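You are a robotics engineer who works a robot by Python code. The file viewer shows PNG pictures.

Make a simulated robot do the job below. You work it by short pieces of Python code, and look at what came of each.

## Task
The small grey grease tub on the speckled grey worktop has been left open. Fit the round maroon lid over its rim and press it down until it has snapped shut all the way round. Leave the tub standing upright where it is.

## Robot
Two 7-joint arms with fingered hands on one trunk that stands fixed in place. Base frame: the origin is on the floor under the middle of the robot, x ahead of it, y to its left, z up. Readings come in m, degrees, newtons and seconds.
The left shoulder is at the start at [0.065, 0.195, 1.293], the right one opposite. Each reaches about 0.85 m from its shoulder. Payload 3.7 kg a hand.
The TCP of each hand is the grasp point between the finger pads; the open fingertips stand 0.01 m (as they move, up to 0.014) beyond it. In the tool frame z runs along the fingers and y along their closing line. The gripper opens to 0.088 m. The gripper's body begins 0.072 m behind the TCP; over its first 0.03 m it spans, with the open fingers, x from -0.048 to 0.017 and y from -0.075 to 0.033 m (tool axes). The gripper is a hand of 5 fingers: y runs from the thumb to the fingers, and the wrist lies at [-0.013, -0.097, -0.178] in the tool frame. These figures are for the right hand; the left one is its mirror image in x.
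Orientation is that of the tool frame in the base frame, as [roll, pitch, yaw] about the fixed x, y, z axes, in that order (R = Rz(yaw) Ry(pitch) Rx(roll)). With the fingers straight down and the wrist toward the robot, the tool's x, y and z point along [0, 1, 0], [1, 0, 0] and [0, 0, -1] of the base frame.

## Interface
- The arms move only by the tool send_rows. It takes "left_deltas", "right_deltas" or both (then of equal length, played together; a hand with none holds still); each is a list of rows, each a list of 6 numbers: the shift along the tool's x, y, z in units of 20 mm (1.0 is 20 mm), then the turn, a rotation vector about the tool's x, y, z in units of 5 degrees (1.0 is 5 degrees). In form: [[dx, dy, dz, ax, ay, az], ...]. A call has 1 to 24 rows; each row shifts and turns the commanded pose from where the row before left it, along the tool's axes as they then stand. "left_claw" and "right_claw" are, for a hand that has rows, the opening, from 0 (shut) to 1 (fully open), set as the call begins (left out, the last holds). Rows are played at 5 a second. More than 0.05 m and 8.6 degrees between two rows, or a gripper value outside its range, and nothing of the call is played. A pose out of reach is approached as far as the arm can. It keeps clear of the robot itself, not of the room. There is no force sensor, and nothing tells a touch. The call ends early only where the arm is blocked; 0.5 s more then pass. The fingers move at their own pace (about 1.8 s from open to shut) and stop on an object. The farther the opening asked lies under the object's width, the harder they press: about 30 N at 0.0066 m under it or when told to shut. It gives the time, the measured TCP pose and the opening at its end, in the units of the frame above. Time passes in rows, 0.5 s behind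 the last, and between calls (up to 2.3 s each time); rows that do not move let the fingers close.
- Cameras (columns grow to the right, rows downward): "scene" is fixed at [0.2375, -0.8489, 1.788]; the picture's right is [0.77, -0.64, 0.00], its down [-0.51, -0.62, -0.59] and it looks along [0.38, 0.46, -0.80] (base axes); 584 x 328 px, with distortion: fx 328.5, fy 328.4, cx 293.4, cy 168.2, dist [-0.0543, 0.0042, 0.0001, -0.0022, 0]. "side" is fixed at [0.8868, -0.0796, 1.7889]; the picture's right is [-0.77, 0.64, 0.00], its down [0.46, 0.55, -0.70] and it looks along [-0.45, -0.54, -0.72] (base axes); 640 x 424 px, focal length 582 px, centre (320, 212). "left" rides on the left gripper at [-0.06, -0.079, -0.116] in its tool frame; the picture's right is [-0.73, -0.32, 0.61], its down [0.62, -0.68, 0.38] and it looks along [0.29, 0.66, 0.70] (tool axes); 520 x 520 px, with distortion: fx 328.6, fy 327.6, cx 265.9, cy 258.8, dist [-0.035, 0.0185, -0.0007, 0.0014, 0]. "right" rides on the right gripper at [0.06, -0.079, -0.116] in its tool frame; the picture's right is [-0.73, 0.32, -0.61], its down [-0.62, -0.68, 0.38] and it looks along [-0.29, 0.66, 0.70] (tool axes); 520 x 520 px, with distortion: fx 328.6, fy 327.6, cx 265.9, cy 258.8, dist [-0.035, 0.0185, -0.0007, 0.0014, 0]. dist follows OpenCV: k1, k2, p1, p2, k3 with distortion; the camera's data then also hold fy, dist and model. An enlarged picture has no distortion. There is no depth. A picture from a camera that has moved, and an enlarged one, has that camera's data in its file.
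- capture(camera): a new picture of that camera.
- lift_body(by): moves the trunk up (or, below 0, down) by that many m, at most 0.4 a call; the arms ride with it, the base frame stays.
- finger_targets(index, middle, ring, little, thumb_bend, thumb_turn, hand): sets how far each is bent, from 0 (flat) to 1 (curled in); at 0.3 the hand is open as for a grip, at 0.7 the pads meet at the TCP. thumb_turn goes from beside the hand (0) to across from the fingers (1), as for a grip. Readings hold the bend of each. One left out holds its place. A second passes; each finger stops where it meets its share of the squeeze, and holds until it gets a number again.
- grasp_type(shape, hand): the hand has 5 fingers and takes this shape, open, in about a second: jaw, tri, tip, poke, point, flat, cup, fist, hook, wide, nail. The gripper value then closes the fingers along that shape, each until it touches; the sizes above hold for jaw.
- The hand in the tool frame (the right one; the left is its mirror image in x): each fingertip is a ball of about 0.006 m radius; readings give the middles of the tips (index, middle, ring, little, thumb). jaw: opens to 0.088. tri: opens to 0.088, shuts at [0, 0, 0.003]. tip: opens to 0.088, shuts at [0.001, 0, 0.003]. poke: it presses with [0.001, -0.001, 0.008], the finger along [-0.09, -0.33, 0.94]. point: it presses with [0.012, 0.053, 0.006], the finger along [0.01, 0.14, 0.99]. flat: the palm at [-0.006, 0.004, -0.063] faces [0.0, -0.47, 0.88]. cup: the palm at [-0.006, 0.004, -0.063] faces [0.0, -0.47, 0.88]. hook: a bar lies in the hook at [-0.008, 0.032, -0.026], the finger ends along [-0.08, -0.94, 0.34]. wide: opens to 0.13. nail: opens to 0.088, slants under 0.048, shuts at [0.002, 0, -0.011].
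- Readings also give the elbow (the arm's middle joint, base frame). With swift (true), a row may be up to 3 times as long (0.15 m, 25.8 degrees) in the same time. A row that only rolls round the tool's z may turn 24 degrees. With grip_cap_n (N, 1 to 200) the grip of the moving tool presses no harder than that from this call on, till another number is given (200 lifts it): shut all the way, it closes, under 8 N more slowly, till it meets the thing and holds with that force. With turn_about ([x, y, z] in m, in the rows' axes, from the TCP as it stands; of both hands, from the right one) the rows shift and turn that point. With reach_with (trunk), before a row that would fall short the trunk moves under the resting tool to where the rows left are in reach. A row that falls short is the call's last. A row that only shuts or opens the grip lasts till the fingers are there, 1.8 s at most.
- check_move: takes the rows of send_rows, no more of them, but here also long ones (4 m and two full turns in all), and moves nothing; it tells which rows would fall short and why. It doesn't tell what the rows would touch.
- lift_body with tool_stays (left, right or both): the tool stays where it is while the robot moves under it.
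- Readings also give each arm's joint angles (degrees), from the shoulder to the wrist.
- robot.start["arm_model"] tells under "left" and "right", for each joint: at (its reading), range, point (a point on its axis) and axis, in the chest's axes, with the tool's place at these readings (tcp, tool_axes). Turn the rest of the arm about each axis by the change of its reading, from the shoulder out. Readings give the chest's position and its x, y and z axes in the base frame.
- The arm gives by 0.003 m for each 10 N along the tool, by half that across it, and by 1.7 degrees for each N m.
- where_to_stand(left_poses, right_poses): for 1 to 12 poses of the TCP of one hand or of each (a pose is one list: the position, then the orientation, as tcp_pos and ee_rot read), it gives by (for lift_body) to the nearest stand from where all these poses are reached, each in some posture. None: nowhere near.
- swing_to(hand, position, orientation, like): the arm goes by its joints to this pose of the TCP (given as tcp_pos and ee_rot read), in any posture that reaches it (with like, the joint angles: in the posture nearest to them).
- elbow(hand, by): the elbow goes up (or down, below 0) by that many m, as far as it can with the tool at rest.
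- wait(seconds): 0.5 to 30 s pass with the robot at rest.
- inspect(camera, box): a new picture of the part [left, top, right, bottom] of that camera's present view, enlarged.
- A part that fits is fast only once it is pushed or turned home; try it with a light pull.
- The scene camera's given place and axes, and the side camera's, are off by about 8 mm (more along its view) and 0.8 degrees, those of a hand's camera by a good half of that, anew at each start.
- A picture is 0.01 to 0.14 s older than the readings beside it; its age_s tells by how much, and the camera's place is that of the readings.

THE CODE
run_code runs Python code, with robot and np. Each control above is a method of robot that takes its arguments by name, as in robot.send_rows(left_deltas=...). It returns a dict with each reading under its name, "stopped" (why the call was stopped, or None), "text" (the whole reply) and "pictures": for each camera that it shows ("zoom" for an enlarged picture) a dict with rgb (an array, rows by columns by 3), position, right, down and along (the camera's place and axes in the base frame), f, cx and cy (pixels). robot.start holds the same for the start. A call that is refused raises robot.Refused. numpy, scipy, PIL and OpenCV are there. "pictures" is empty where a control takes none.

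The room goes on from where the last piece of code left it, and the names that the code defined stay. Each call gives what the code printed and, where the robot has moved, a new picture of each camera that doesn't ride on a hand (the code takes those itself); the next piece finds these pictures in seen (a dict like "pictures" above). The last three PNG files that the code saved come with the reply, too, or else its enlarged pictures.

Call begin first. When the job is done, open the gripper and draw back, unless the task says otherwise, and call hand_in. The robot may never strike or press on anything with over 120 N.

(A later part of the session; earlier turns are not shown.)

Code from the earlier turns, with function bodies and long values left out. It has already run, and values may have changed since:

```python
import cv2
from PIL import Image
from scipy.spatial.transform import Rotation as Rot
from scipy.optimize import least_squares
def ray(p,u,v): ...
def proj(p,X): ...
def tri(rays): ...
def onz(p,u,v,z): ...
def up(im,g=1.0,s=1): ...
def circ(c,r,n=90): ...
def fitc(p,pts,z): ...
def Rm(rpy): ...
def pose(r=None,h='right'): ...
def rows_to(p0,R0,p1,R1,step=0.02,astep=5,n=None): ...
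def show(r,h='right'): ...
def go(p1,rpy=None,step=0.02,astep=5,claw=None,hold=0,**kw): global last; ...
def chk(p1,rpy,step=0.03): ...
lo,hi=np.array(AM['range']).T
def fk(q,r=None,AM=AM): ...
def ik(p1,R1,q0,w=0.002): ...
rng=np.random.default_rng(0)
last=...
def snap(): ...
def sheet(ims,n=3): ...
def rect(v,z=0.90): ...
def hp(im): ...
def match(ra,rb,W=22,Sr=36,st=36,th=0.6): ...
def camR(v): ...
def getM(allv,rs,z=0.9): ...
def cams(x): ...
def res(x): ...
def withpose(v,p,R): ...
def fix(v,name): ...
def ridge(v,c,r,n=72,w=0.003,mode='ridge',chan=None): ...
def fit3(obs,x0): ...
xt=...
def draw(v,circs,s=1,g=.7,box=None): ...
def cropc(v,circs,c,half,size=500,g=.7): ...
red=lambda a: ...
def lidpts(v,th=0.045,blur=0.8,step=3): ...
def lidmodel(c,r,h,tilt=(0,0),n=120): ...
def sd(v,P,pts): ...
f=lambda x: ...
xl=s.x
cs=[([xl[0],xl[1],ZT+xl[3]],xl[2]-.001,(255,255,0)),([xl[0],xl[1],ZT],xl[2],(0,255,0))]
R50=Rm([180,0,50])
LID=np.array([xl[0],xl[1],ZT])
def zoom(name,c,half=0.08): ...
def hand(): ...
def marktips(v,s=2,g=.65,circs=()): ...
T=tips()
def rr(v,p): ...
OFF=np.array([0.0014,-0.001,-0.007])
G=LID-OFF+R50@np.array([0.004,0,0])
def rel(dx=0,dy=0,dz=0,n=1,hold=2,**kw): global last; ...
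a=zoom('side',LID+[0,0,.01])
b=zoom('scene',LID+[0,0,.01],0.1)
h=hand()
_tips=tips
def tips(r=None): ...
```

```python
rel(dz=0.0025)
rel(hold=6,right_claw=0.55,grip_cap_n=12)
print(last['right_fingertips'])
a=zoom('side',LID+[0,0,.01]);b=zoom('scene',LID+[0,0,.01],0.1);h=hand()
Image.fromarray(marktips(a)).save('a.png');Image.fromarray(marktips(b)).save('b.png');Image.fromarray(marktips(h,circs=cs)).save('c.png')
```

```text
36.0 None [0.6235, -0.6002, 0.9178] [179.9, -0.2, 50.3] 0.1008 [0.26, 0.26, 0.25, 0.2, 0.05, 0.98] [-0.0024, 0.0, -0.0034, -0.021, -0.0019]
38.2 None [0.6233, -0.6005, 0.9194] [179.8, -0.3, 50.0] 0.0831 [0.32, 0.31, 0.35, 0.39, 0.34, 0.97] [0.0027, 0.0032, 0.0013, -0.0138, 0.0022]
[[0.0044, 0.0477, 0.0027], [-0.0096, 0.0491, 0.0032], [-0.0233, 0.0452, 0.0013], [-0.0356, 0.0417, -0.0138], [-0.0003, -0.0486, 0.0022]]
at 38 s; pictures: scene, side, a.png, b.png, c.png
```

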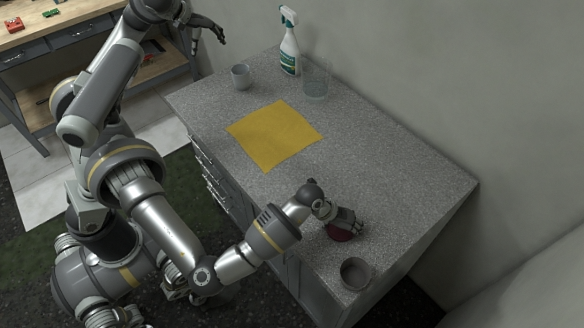

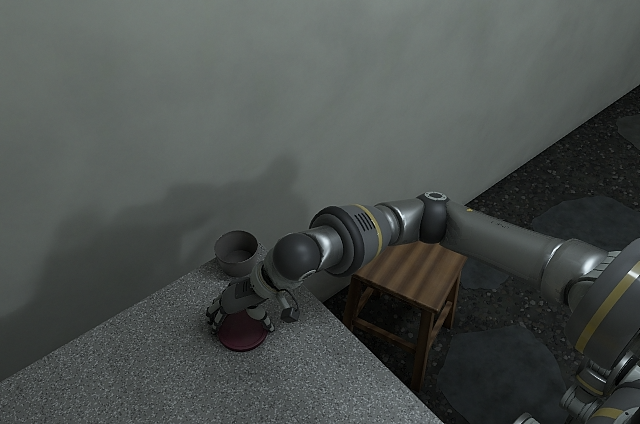

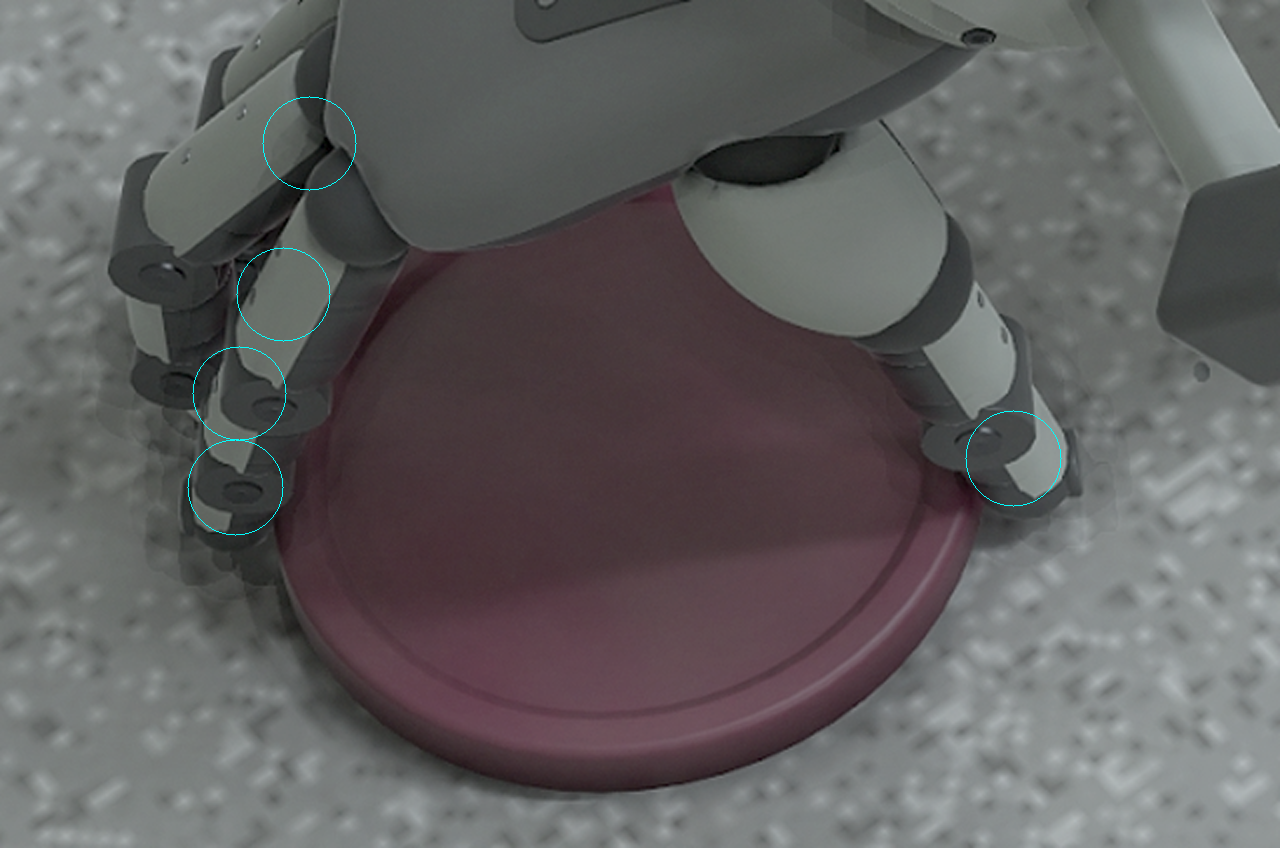

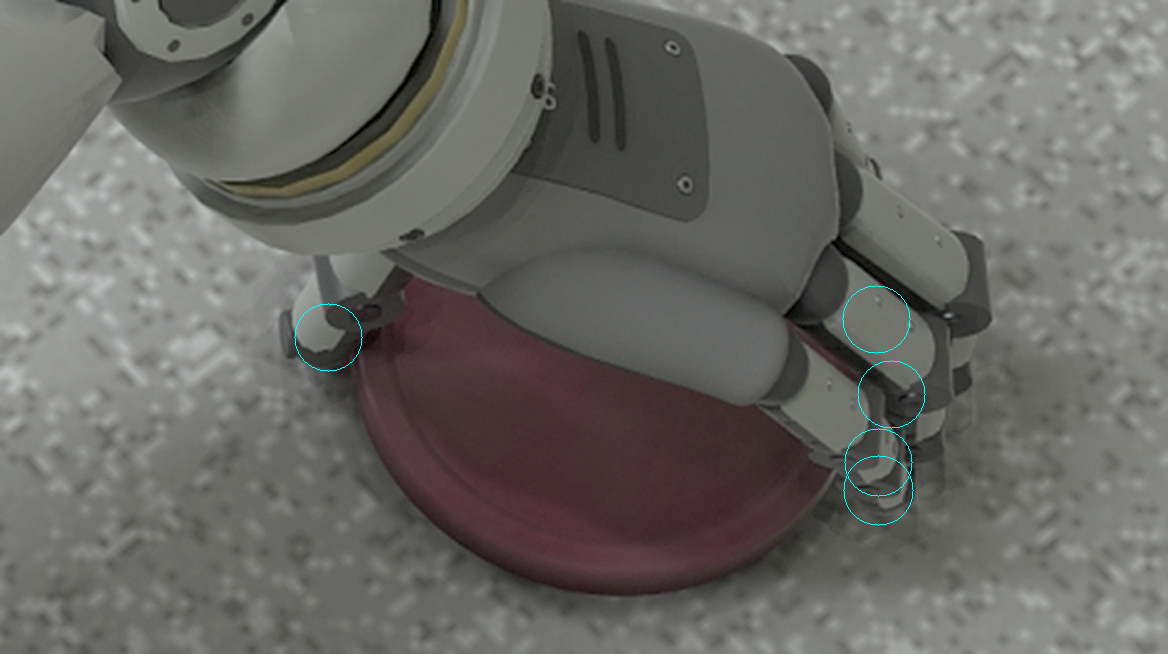

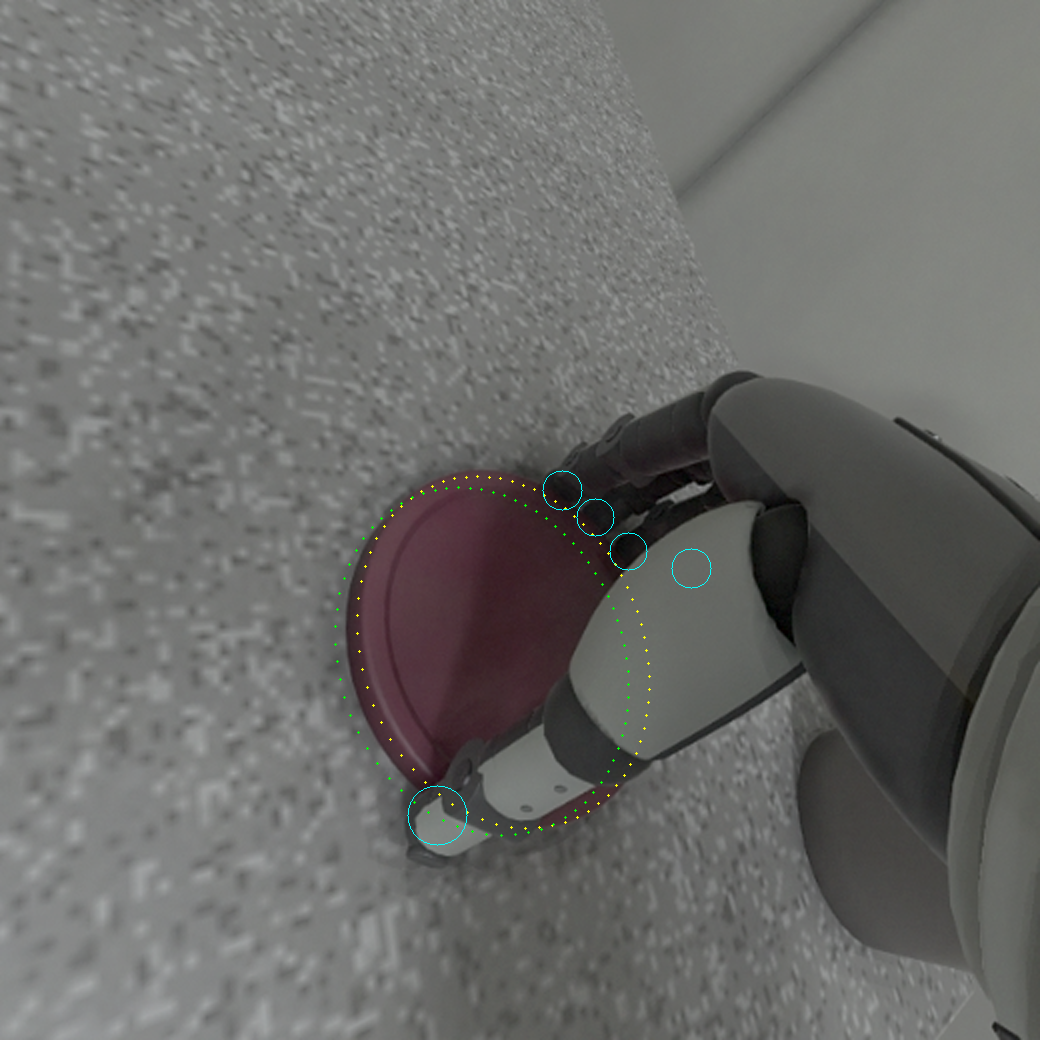

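```python
rel(dz=0.03,n=6)
print(last['right_fingertips'])
def look(c,circs=(),half=0.08):
    global a,b,h
    a=zoom('side',c,half);b=zoom('scene',c,half*1.2);h=hand()
    Image.fromarray(draw(a,circs,2,.65)).save('a.png');Image.fromarray(draw(b,circs,2,.65)).save('b.png');Image.fromarray(draw(h,circs,2,.65)).save('c.png')
look(LID+[0,0,.035])
```

```text
40.2 None [0.6222, -0.598, 0.9488] [179.9, -0.2, 50.1] 0.0705 [0.38, 0.37, 0.37, 0.38, 0.38, 0.98] [0.0029, 0.0043, 0.0005, -0.0132, 0.0014]
[[0.0044, 0.0425, 0.0029], [-0.0099, 0.042, 0.0043], [-0.0229, 0.0432, 0.0005], [-0.0369, 0.042, -0.0132], [0.0003, -0.0423, 0.0014]]
at 40 s; pictures: scene, side, a.png, b.png, c.png
```

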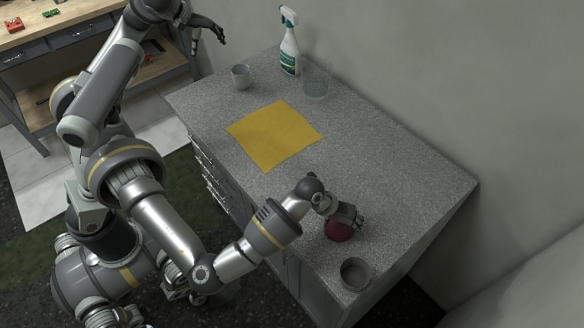

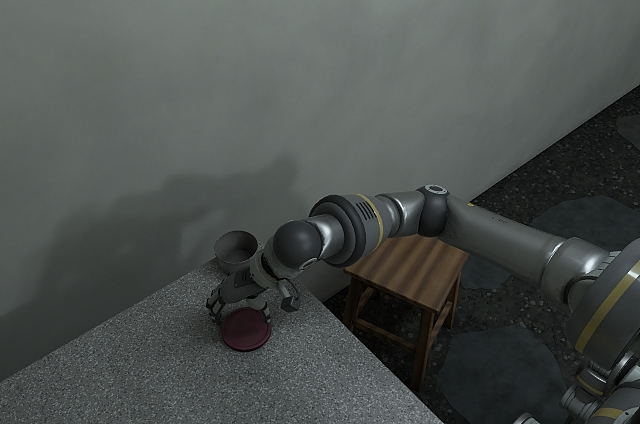

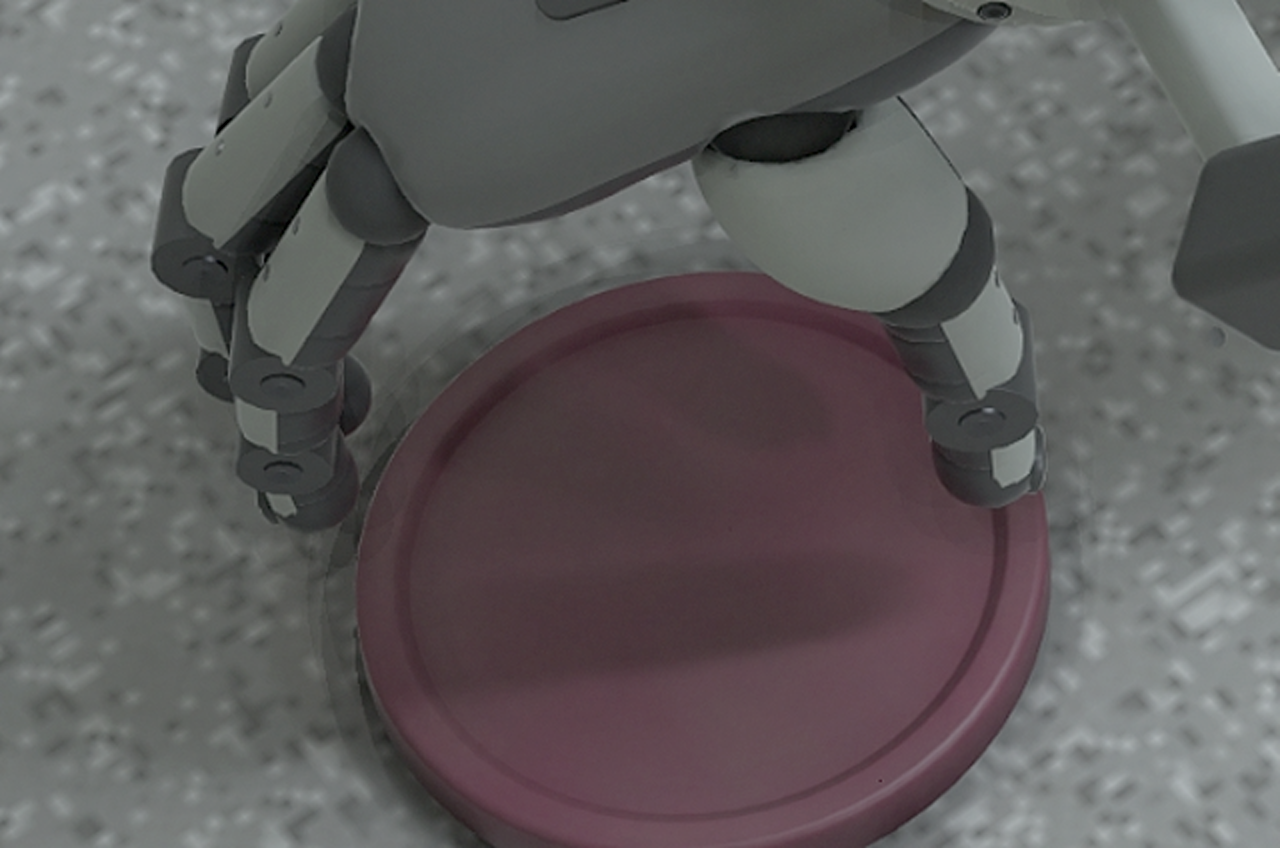

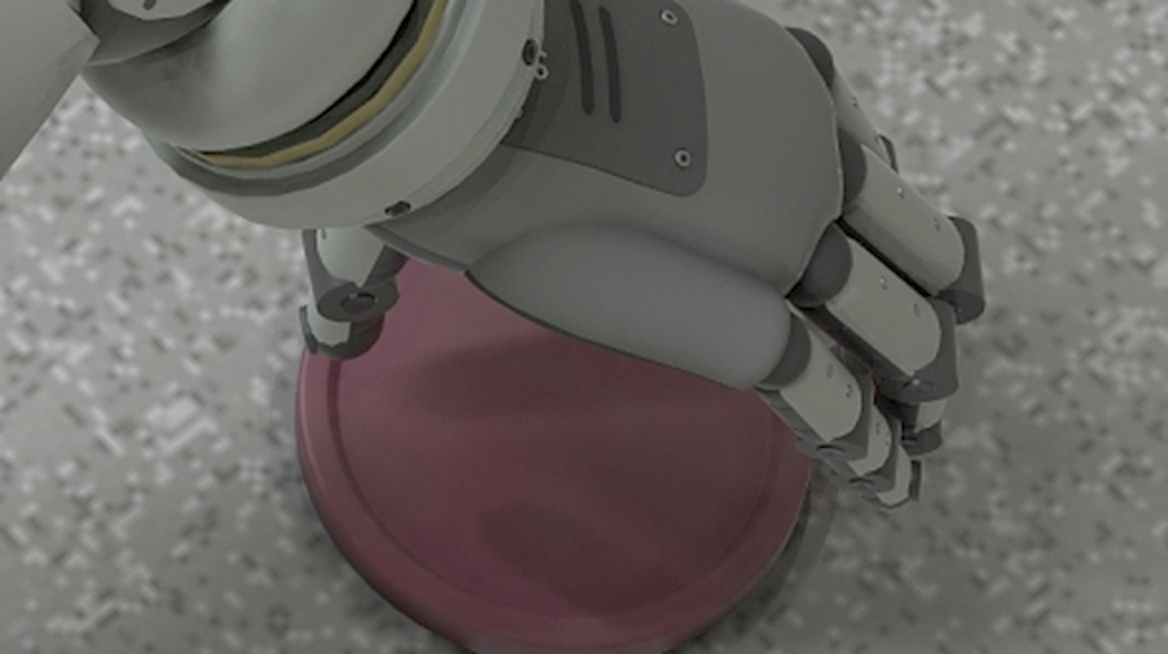

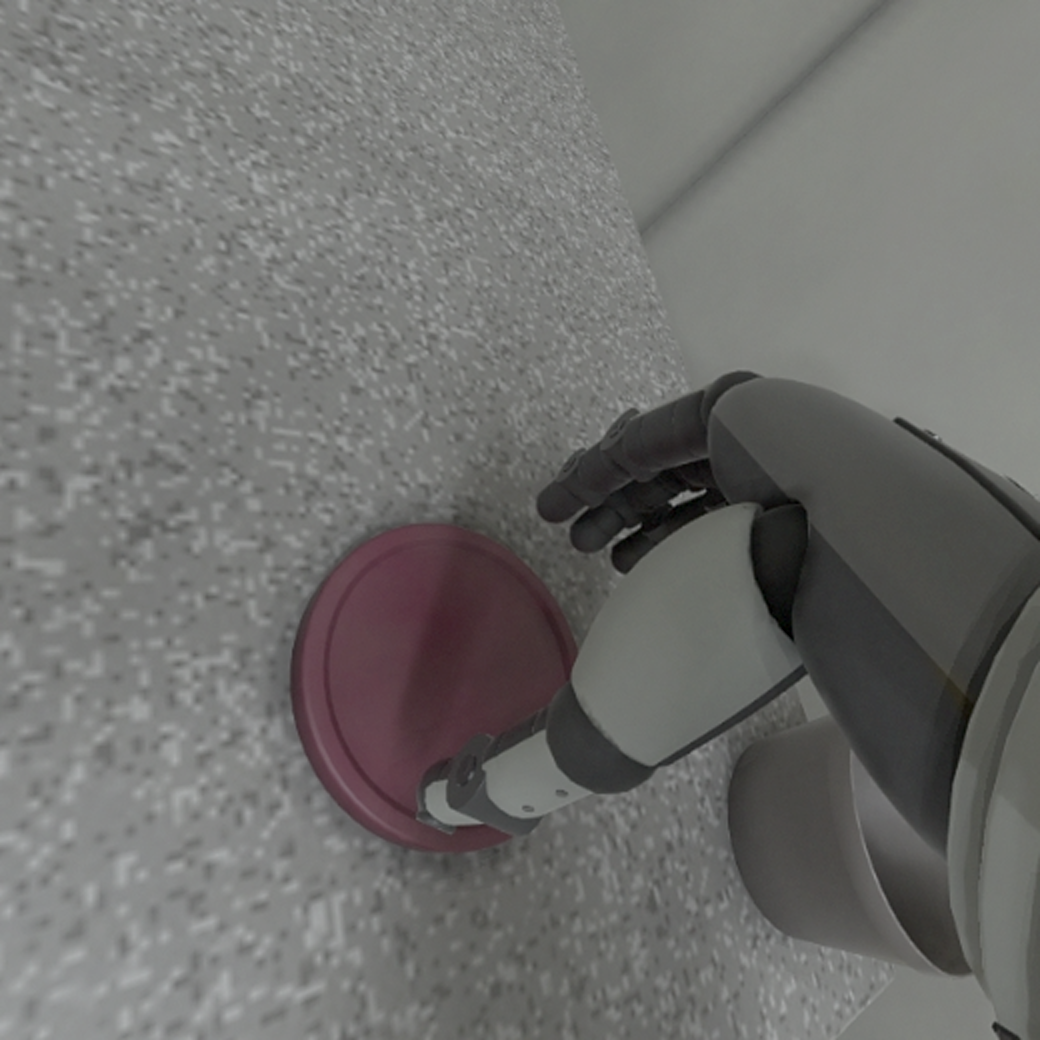

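```python
rel(dz=0.03,n=3,right_claw=0.78)
def Rhead(az,pitch):
    hd=np.array([np.cos(np.radians(az)),np.sin(np.radians(az)),0]);upv=np.array([0,0,1.]);c,s_=np.cos(np.radians(pitch)),np.sin(np.radians(pitch))
    z=c*hd-s_*upv;y=s_*hd+c*upv;return np.stack([np.cross(y,z),y,z],1)
RL=Rhead(-88,42)
pL,RL0=pose(h='left')
for tgt in ([0.66,-0.26,1.10],[0.68,-0.28,0.99]):
    print(robot.check_move(left_deltas=rows_to(pL,RL0,np.array(tgt),RL,0.03,8))['text'])
AML=robot.start['arm_model']['left']
def ikL(p1,R1,q0,w=0.002):
    mid=(lo+hi)/2;half=(hi-lo)/2
    def f(q):
        p,R,_=fk(q,AM=AML)
        return np.r_[(p-p1)*10,Rot.from_matrix(R.T@R1).as_rotvec()*2,w*10*((q-mid)/half)**3]
    s=least_squares(f,np.clip(q0,lo+1,hi-1),bounds=(lo,hi));return s.x,np.linalg.norm(s.fun[:6])
print(last['left_joint angles'])
for k in range(8):
    q,e=ikL(np.array([0.68,-0.28,0.99]),RL,last['left_joint angles'] if k==0 else rng.uniform(lo,hi))
    print(q.round(0),round(e,4),fk(q,AM=AML)[2][3].round(3))
```

```text
41.3 None [0.624, -0.5977, 0.9766] [179.9, -0.2, 49.6] 0.0977 [0.25, 0.26, 0.25, 0.22, 0.07, 0.98] [0.0005, 0.0007, -0.003, -0.0212, -0.002]
every row is in reach
left fingertips at the last pose, as now bent (base frame): [[0.656, -0.294, 1.136], [0.67, -0.295, 1.136], [0.684, -0.292, 1.138], [0.696, -0.279, 1.147], [0.659, -0.227, 1.063]]
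every row is in reach
left fingertips at the last pose, as now bent (base frame): [[0.676, -0.314, 1.026], [0.69, -0.315, 1.026], [0.704, -0.312, 1.028], [0.716, -0.299, 1.037], [0.679, -0.247, 0.953]]
[152.5, 15.5, -63.0, 95.6, 83.3, -115.1, 76.6]
[ 99.  -1. -59.  74. 105. -36. -47.] 0.0001 [0.522 0.165 0.953]
[ 54. -23. -48. 101. 164.  40. 172.] 1.8236 [0.335 0.044 0.81 ]
[ 54. -23. -48. 101. 164.  40. 172.] 1.8236 [0.335 0.044 0.81 ]
[ 99.  -1. -59.  74. 105. -36. -47.] 0.0001 [0.522 0.165 0.953]
[-64. 147.  90. 110.  20.   3.  61.] 1.5174 [0.508 0.351 1.042]
[118.   5. -89.  74. -18.  19. 101.] 0.0001 [0.548 0.193 1.046]
[-64. 147.  90. 111. -91.  -1. 172.] 1.5199 [0.508 0.351 1.042]
[118.   5. -89.  74. -18.  19. 101.] 0.0001 [0.548 0.193 1.046]
at 41 s; pictures: scene, side
```

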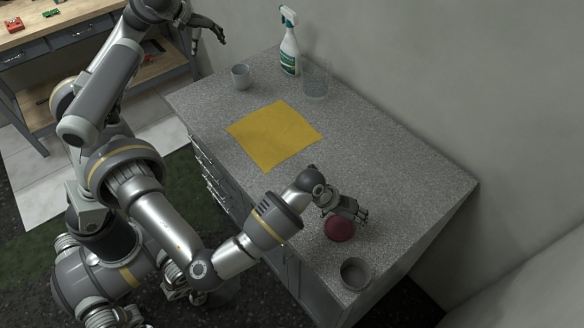

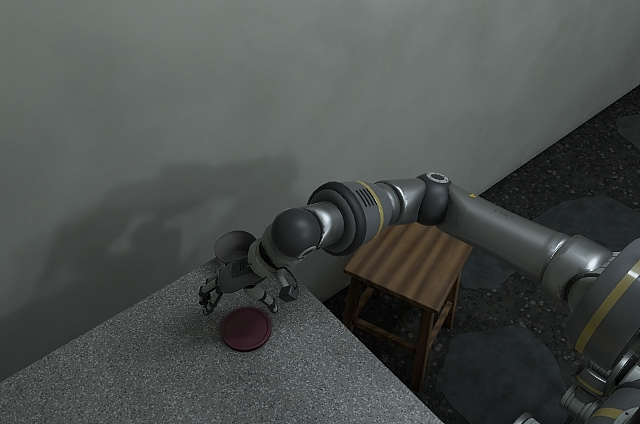

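```python
def goL(p1,R1,frac=1.0,step=0.02,claw=None):
    global last
    p0,R0=pose(h='left');rows=rows_to(p0,R0,np.array(p1,float),R1,step,6)
    rows=rows[:max(1,int(round(len(rows)*frac)))]
    for i in range(0,len(rows),5):
        kw={} if claw is None else {'left_claw':claw}
        last=robot.send_rows(left_deltas=rows[i:i+5],**kw);show(last,'left')
        if last['stopped'] or last['left_elbow'][2]<1.06: print('halt');break
goL([0.66,-0.24,1.12],RL,claw=0.15)
show(last)
```

```text
t 42.8 stop None pos [0.6137, -0.0855, 1.1992] rot [166.9, 8.0, 64.7] w 0.0185 q [142.7, 18.2, -62.3, 105.2, 73.6, -89.5, 66.0] el [0.5176, 0.2747, 1.2014] chest [0.1982, -0.0008, 1.0964]
t 44.3 stop None pos [0.6323, -0.1487, 1.1665] rot [151.4, 9.5, 38.1] w 0.0132 q [128.0, 18.1, -60.5, 107.0, 65.5, -63.1, 47.3] el [0.5385, 0.2746, 1.1206] chest [0.1983, -0.0006, 1.0964]
t 45.7 stop None pos [0.6495, -0.2139, 1.134] rot [136.8, 4.0, 11.8] w 0.0132 q [115.4, 11.7, -59.4, 94.3, 83.4, -38.8, 3.4] el [0.5434, 0.2362, 1.0509] chest [0.1983, -0.0004, 1.0964]
halt
t 45.7 stop None pos [0.6239, -0.598, 0.9778] rot [179.9, -0.2, 49.6] w 0.097 q [43.0, 83.6, 9.8, 93.2, 60.1, -80.6, 40.5] el [0.2471, -0.5263, 1.0569] chest [0.1983, -0.0004, 1.0964]
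at 46 s; pictures: scene, side
```

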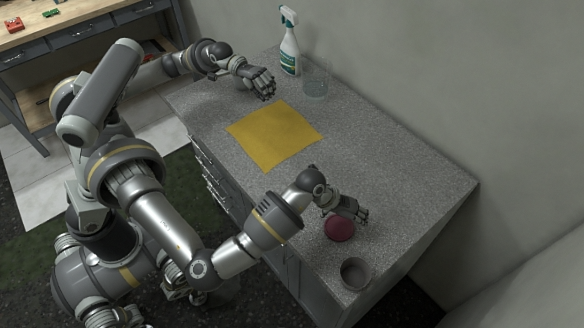

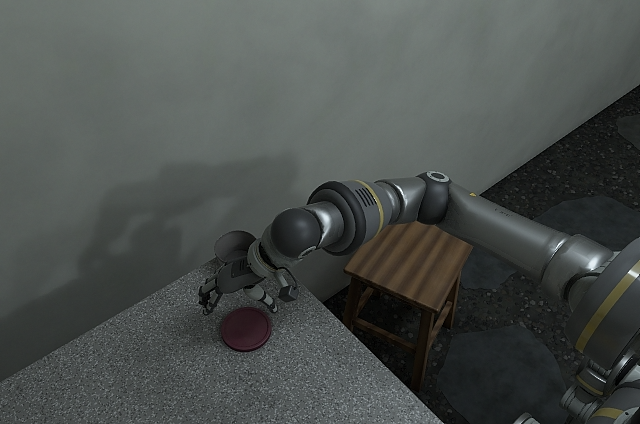

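```python
last=robot.elbow(hand='left',by=0.14);show(last,'left')
if last['left_elbow'][2]>1.12:
    goL([0.67,-0.26,1.06],RL,step=0.017)
c=robot.capture(camera='left')['pictures']['left'];Image.fromarray(up(c['rgb'],.7)).save('a.png')
```

```text
t 47.3 stop None pos [0.649, -0.2142, 1.134] rot [136.8, 4.1, 11.9] w 0.0132 q [144.4, 18.0, -95.2, 94.7, 126.2, -9.7, -13.6] el [0.5258, 0.267, 1.1884] chest [0.2, -0.0001, 1.094]
t 48.8 stop None pos [0.6676, -0.2509, 1.0705] rot [132.9, 0.8, 3.4] w 0.0132 q [120.3, 10.1, -77.8, 83.1, 126.2, -22.0, -40.3] el [0.5486, 0.2243, 1.0653] chest [0.1998, 0.0006, 1.0959]
t 49.4 stop None pos [0.6723, -0.2583, 1.0584] rot [132.0, 0.1, 1.9] w 0.0132 q [116.6, 7.8, -74.7, 79.9, 126.4, -25.2, -45.7] el [0.5481, 0.2117, 1.0463] chest [0.1998, 0.0005, 1.0958]
halt
at 49 s; pictures: scene, side, a.png
```

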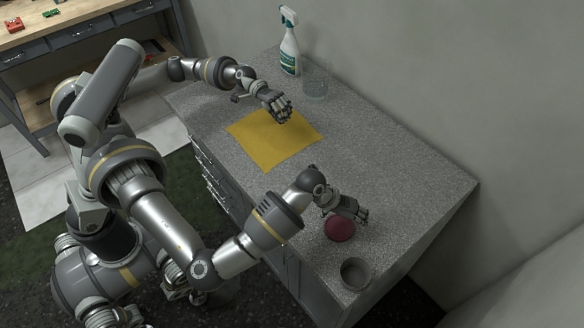

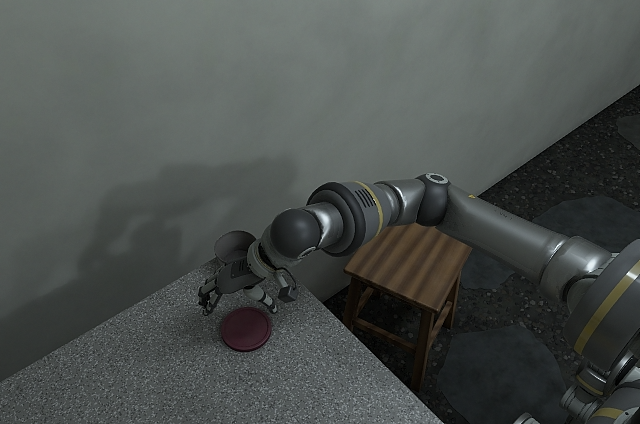

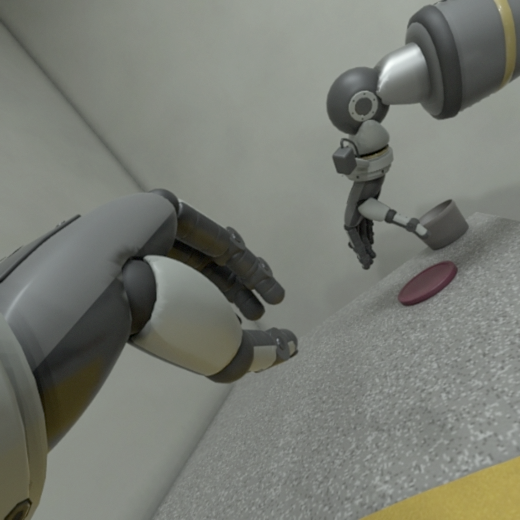

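```python
for z in (1.028,0.998):
    last=robot.elbow(hand='left',by=0.11);show(last,'left')
    if last['left_elbow'][2]<1.1:break
    goL([0.672,-0.26,z],RL,step=0.016)
last=robot.elbow(hand='left',by=0.04);show(last,'left')
def lzoom(c,half=0.07,cam='left'):
    v=robot.capture(camera=cam)['pictures'][cam]
    u,w=proj(v,c)[0];hp_=half*v['f']/((np.array(c)-v['position'])@v['along'])
    box=[int(max(0,u-hp_)),int(max(0,w-hp_)),int(min(520,u+hp_)),int(min(520,w+hp_))]
    return robot.inspect(camera=cam,box=box)['pictures']['zoom']
def level(v,c,half=0.07,W=1200,H=700,g=.65):
    # re-render as an upright camera aimed at c
    o=np.array(v['position']);al=np.array(c)-o;d=np.linalg.norm(al);al/=d
    rt=np.cross(al,[0,0,1]);rt/=np.linalg.norm(rt);dn=np.cross(al,rt);f=W/2/half*d
    uu,vv=np.meshgrid(np.arange(W)-W/2,np.arange(H)-H/2)
    P=o+al+uu.reshape(-1,1)/f*rt+vv.reshape(-1,1)/f*dn
    uv=proj(v,P).astype(np.float32).reshape(H,W,2)
    return dict(rgb=cv2.remap(v['rgb'],uv[...,0],uv[...,1],cv2.INTER_CUBIC),position=o,right=rt,down=dn,along=al,f=f,cx=W/2,cy=H/2)
LR=LID-OFF
v=level(lzoom(LR,0.06),LR,0.06);print(v['position'],v['along'])
Image.fromarray(up(v['rgb'],.65)).save('a.png')
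v2=level(lzoom(LR+[0,0,0.075],0.08),LR+[0,0,0.075],0.07)
Image.fromarray(up(v2['rgb'],.65)).save('b.png')
TR=xt[:3]-OFF
v3=level(lzoom(TR-[0,0,0.02],0.06),TR-[0,0,0.02],0.06)
Image.fromarray(up(v3['rgb'],.65)).save('c.png')
```

```text
t 50.6 stop None pos [0.6733, -0.2586, 1.057] rot [132.1, 0.2, 2.0] w 0.0132 q [125.4, 9.2, -87.8, 79.7, 157.0, -19.1, -66.7] el [0.5496, 0.2195, 1.09] chest [0.1994, 0.0011, 1.0958]
t 51.2 stop None pos [0.6729, -0.257, 1.0577] rot [132.1, 0.1, 1.9] w 0.0132 q [127.0, 9.2, -89.8, 79.7, 163.0, -18.6, -71.1] el [0.5484, 0.2197, 1.0956] chest [0.1993, 0.0011, 1.0957]
[ 0.609  -0.1213  1.0788] [ 0.02209522 -0.94300709 -0.33203829]
at 51 s; pictures: scene, side, a.png, b.png, c.png
```

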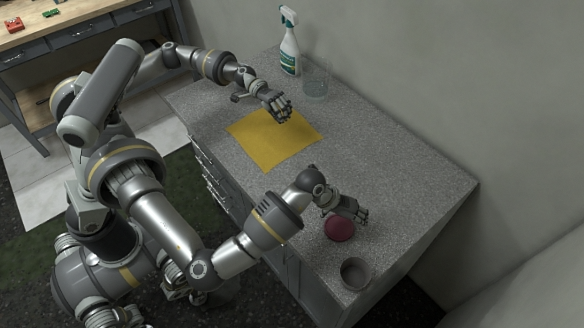

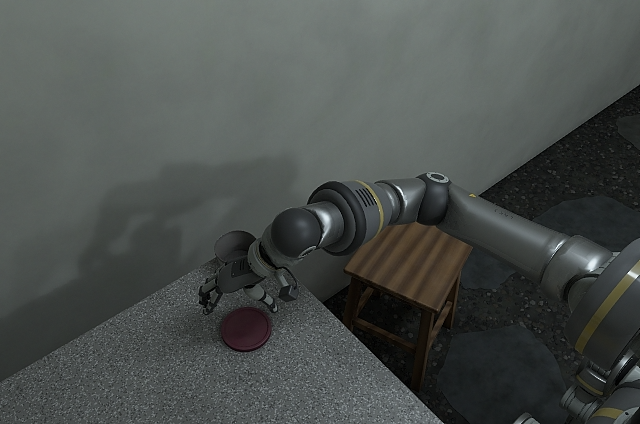

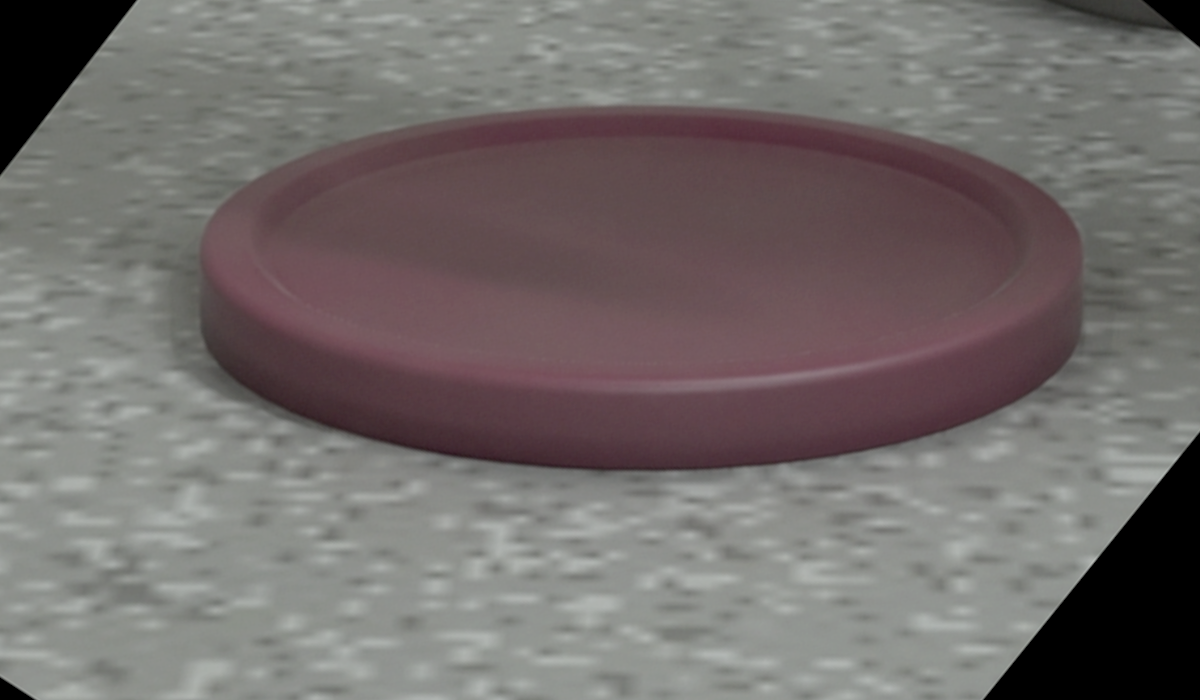

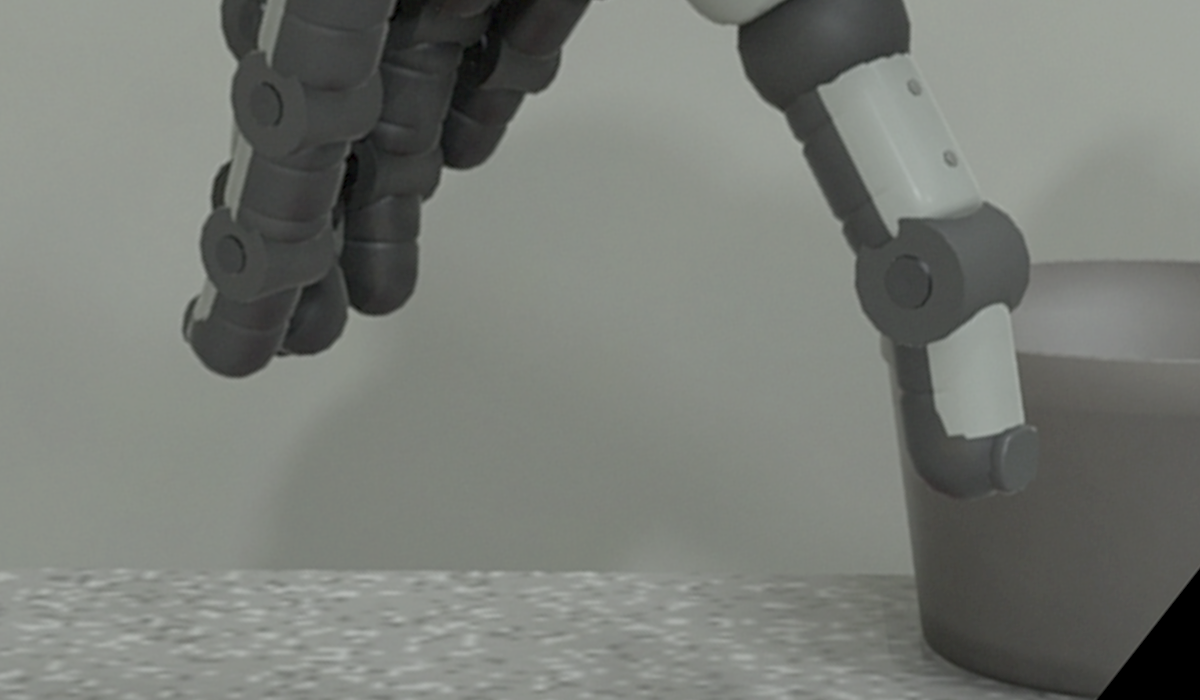

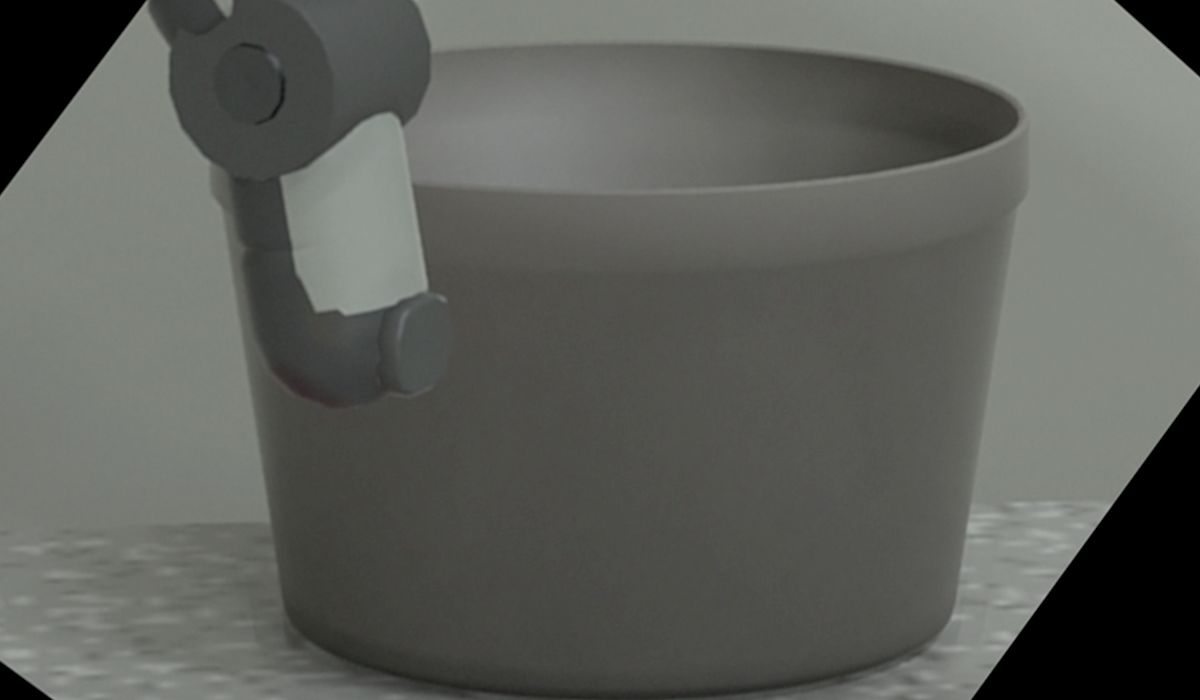

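```python
chk([0.622,-0.60,1.0],[180,0,88]);chk([0.622,-0.60,0.917],[180,0,88])
go([0.622,-0.60,1.0],[180,0,88],claw=0.67,hold=2,grip_cap_n=200)
print(last['right_bend'],last['right_fingertips'])
P=pose()[0]+[0,0,0.025]
v2=level(lzoom(P,0.085),P,0.075)
Image.fromarray(up(v2['rgb'],.65)).save('b.png')
a=zoom('side',LID,0.07);b=zoom('scene',LID,0.08)
def fitlid(vs,x0,free=(0,1),th=0.045):
    obs=[(v,lidpts(v,th)) for v in vs];x=np.array(x0,float);free=list(free)
    def f(y):
        x[free]=y
        return np.concatenate([sd(v,lidmodel(x[:3],xl[2],xl[3],x[3:5]),p) for v,p in obs])
    y=x[free].copy()
    for fs in (0.002,0.0006,0.0003):
        s=least_squares(f,y,loss='cauchy',f_scale=fs,x_scale=[0.001 if i<3 else 0.02 for i in free]);y=s.x
    x[free]=y
    return x,np.median(abs(s.fun))
xL,e=fitlid([a,b],[*LID,0,0]);print(xL,e)
def lc(x): return [([x[0],x[1],x[2]+xl[3]],xl[2]-.001,(255,255,0)),(x[:3],xl[2],(0,255,0))]
Image.fromarray(np.hstack([cropc(v,lc(xL),xL[:3],0.065) for v in (a,b)])).save('a.png')
```

```text
every row is in reach
right fingertips at the last pose, as now bent (base frame): [[0.675, -0.596, 1.0], [0.678, -0.61, 1.0], [0.678, -0.624, 1.003], [0.674, -0.637, 1.021], [0.564, -0.598, 1.002]]
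every row is in reach
right fingertips at the last pose, as now bent (base frame): [[0.675, -0.596, 0.917], [0.678, -0.61, 0.917], [0.678, -0.624, 0.92], [0.674, -0.637, 0.938], [0.564, -0.598, 0.919]]
t 53.3 stop None pos [0.6227, -0.5992, 0.9994] rot [-179.9, 0.4, 88.3] w 0.0863 q [47.8, 83.3, 11.9, 81.3, 84.2, -77.3, -8.7] el [0.2525, -0.524, 1.0569] chest [0.1994, 0.0011, 1.0956]
[0.31, 0.3, 0.31, 0.3, 0.31, 0.97] [[0.0046, 0.048, 0.0029], [-0.0097, 0.0502, 0.0048], [-0.0238, 0.05, 0.0003], [-0.0349, 0.0483, -0.016], [-0.0003, -0.0496, 0.0017]]
[ 0.61916678 -0.59793772  0.90334768  0.          0.        ] 0.00017947403823665508
at 53 s; pictures: scene, side, b.png, a.png
```

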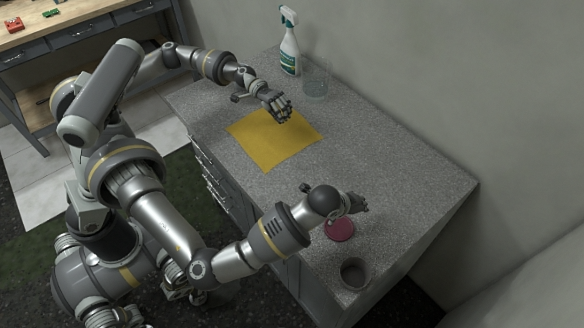

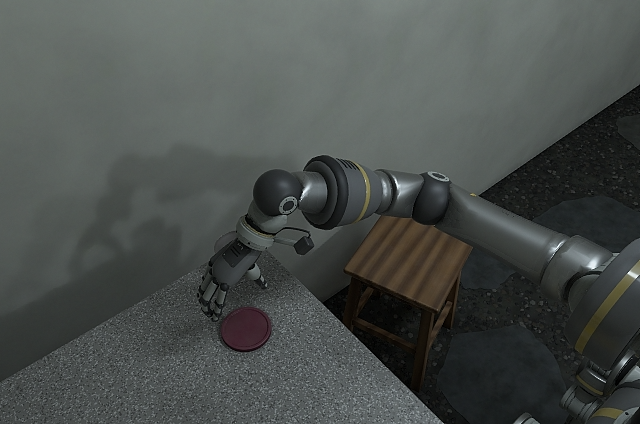

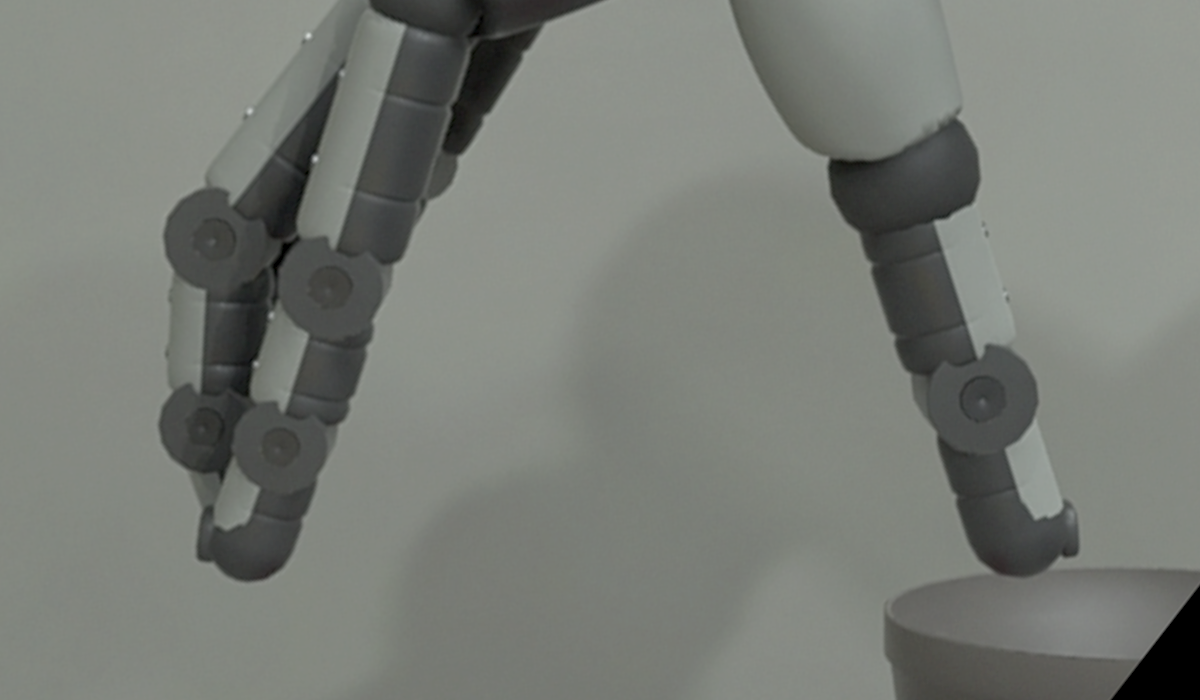

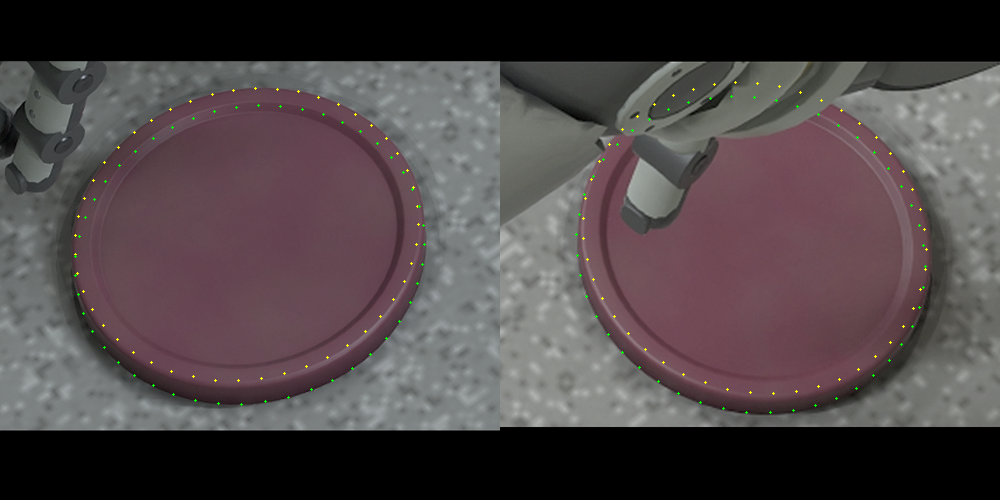

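```python
ims=[]
for fb,tb in [(0.2,0.45),(0.24,0.40),(0.27,0.36),(0.35,0.22),(0.39,0.12),(0.44,0.02)]:
    last=robot.finger_targets(index=fb,middle=fb,ring=fb,little=0.2,thumb_bend=tb,thumb_turn=1.0,hand='right')
    print(fb,tb,last['right_bend'],last['right_fingertips'])
    v2=level(lzoom(P,0.095),P,0.085,W=760,H=480)
    im=up(v2['rgb'],.6).copy();cv2.putText(im,f'{fb} {tb}',(320,460),0,0.8,(255,255,0),2);ims.append(im)
Image.fromarray(sheet(ims,2)).save('a.png')
```

```text
0.2 0.45 [0.22, 0.2, 0.2, 0.2, 0.4, 0.99] [[0.0063, 0.0577, -0.0021], [-0.0093, 0.0641, 0.0009], [-0.0251, 0.0624, -0.004], [-0.0394, 0.0541, -0.0198], [-0.0002, -0.0351, 0.0016]]
0.24 0.4 [0.24, 0.24, 0.24, 0.2, 0.35, 0.98] [[0.0062, 0.057, -0.0019], [-0.009, 0.0589, 0.0012], [-0.0237, 0.058, -0.0021], [-0.0394, 0.0541, -0.0198], [0.0007, -0.0401, 0.0019]]
0.27 0.36 [0.27, 0.27, 0.27, 0.2, 0.35, 0.98] [[0.0057, 0.0531, 0.0008], [-0.0087, 0.0542, 0.0035], [-0.0234, 0.0538, -0.0014], [-0.0394, 0.0541, -0.0198], [-0.0004, -0.0439, 0.0034]]
0.35 0.22 [0.35, 0.35, 0.35, 0.2, 0.24, 0.96] [[0.0047, 0.0428, 0.0031], [-0.01, 0.0439, 0.0036], [-0.0222, 0.0446, -0.0002], [-0.0394, 0.0541, -0.0198], [0.0001, -0.0545, -0.0009]]
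0.39 0.12 [0.39, 0.38, 0.39, 0.2, 0.18, 0.96] [[0.0051, 0.0399, 0.0047], [-0.009, 0.0408, 0.004], [-0.0232, 0.0395, -0.0003], [-0.0394, 0.0541, -0.0198], [0.0012, -0.0612, -0.0023]]
0.44 0.02 [0.44, 0.44, 0.44, 0.2, 0.0, 0.95] [[0.0051, 0.034, 0.0033], [-0.0096, 0.0347, 0.0039], [-0.0225, 0.0357, 0.0003], [-0.0394, 0.0541, -0.0198], [0.0026, -0.0664, -0.0063]]
at 59 s; pictures: scene, side, a.png
```

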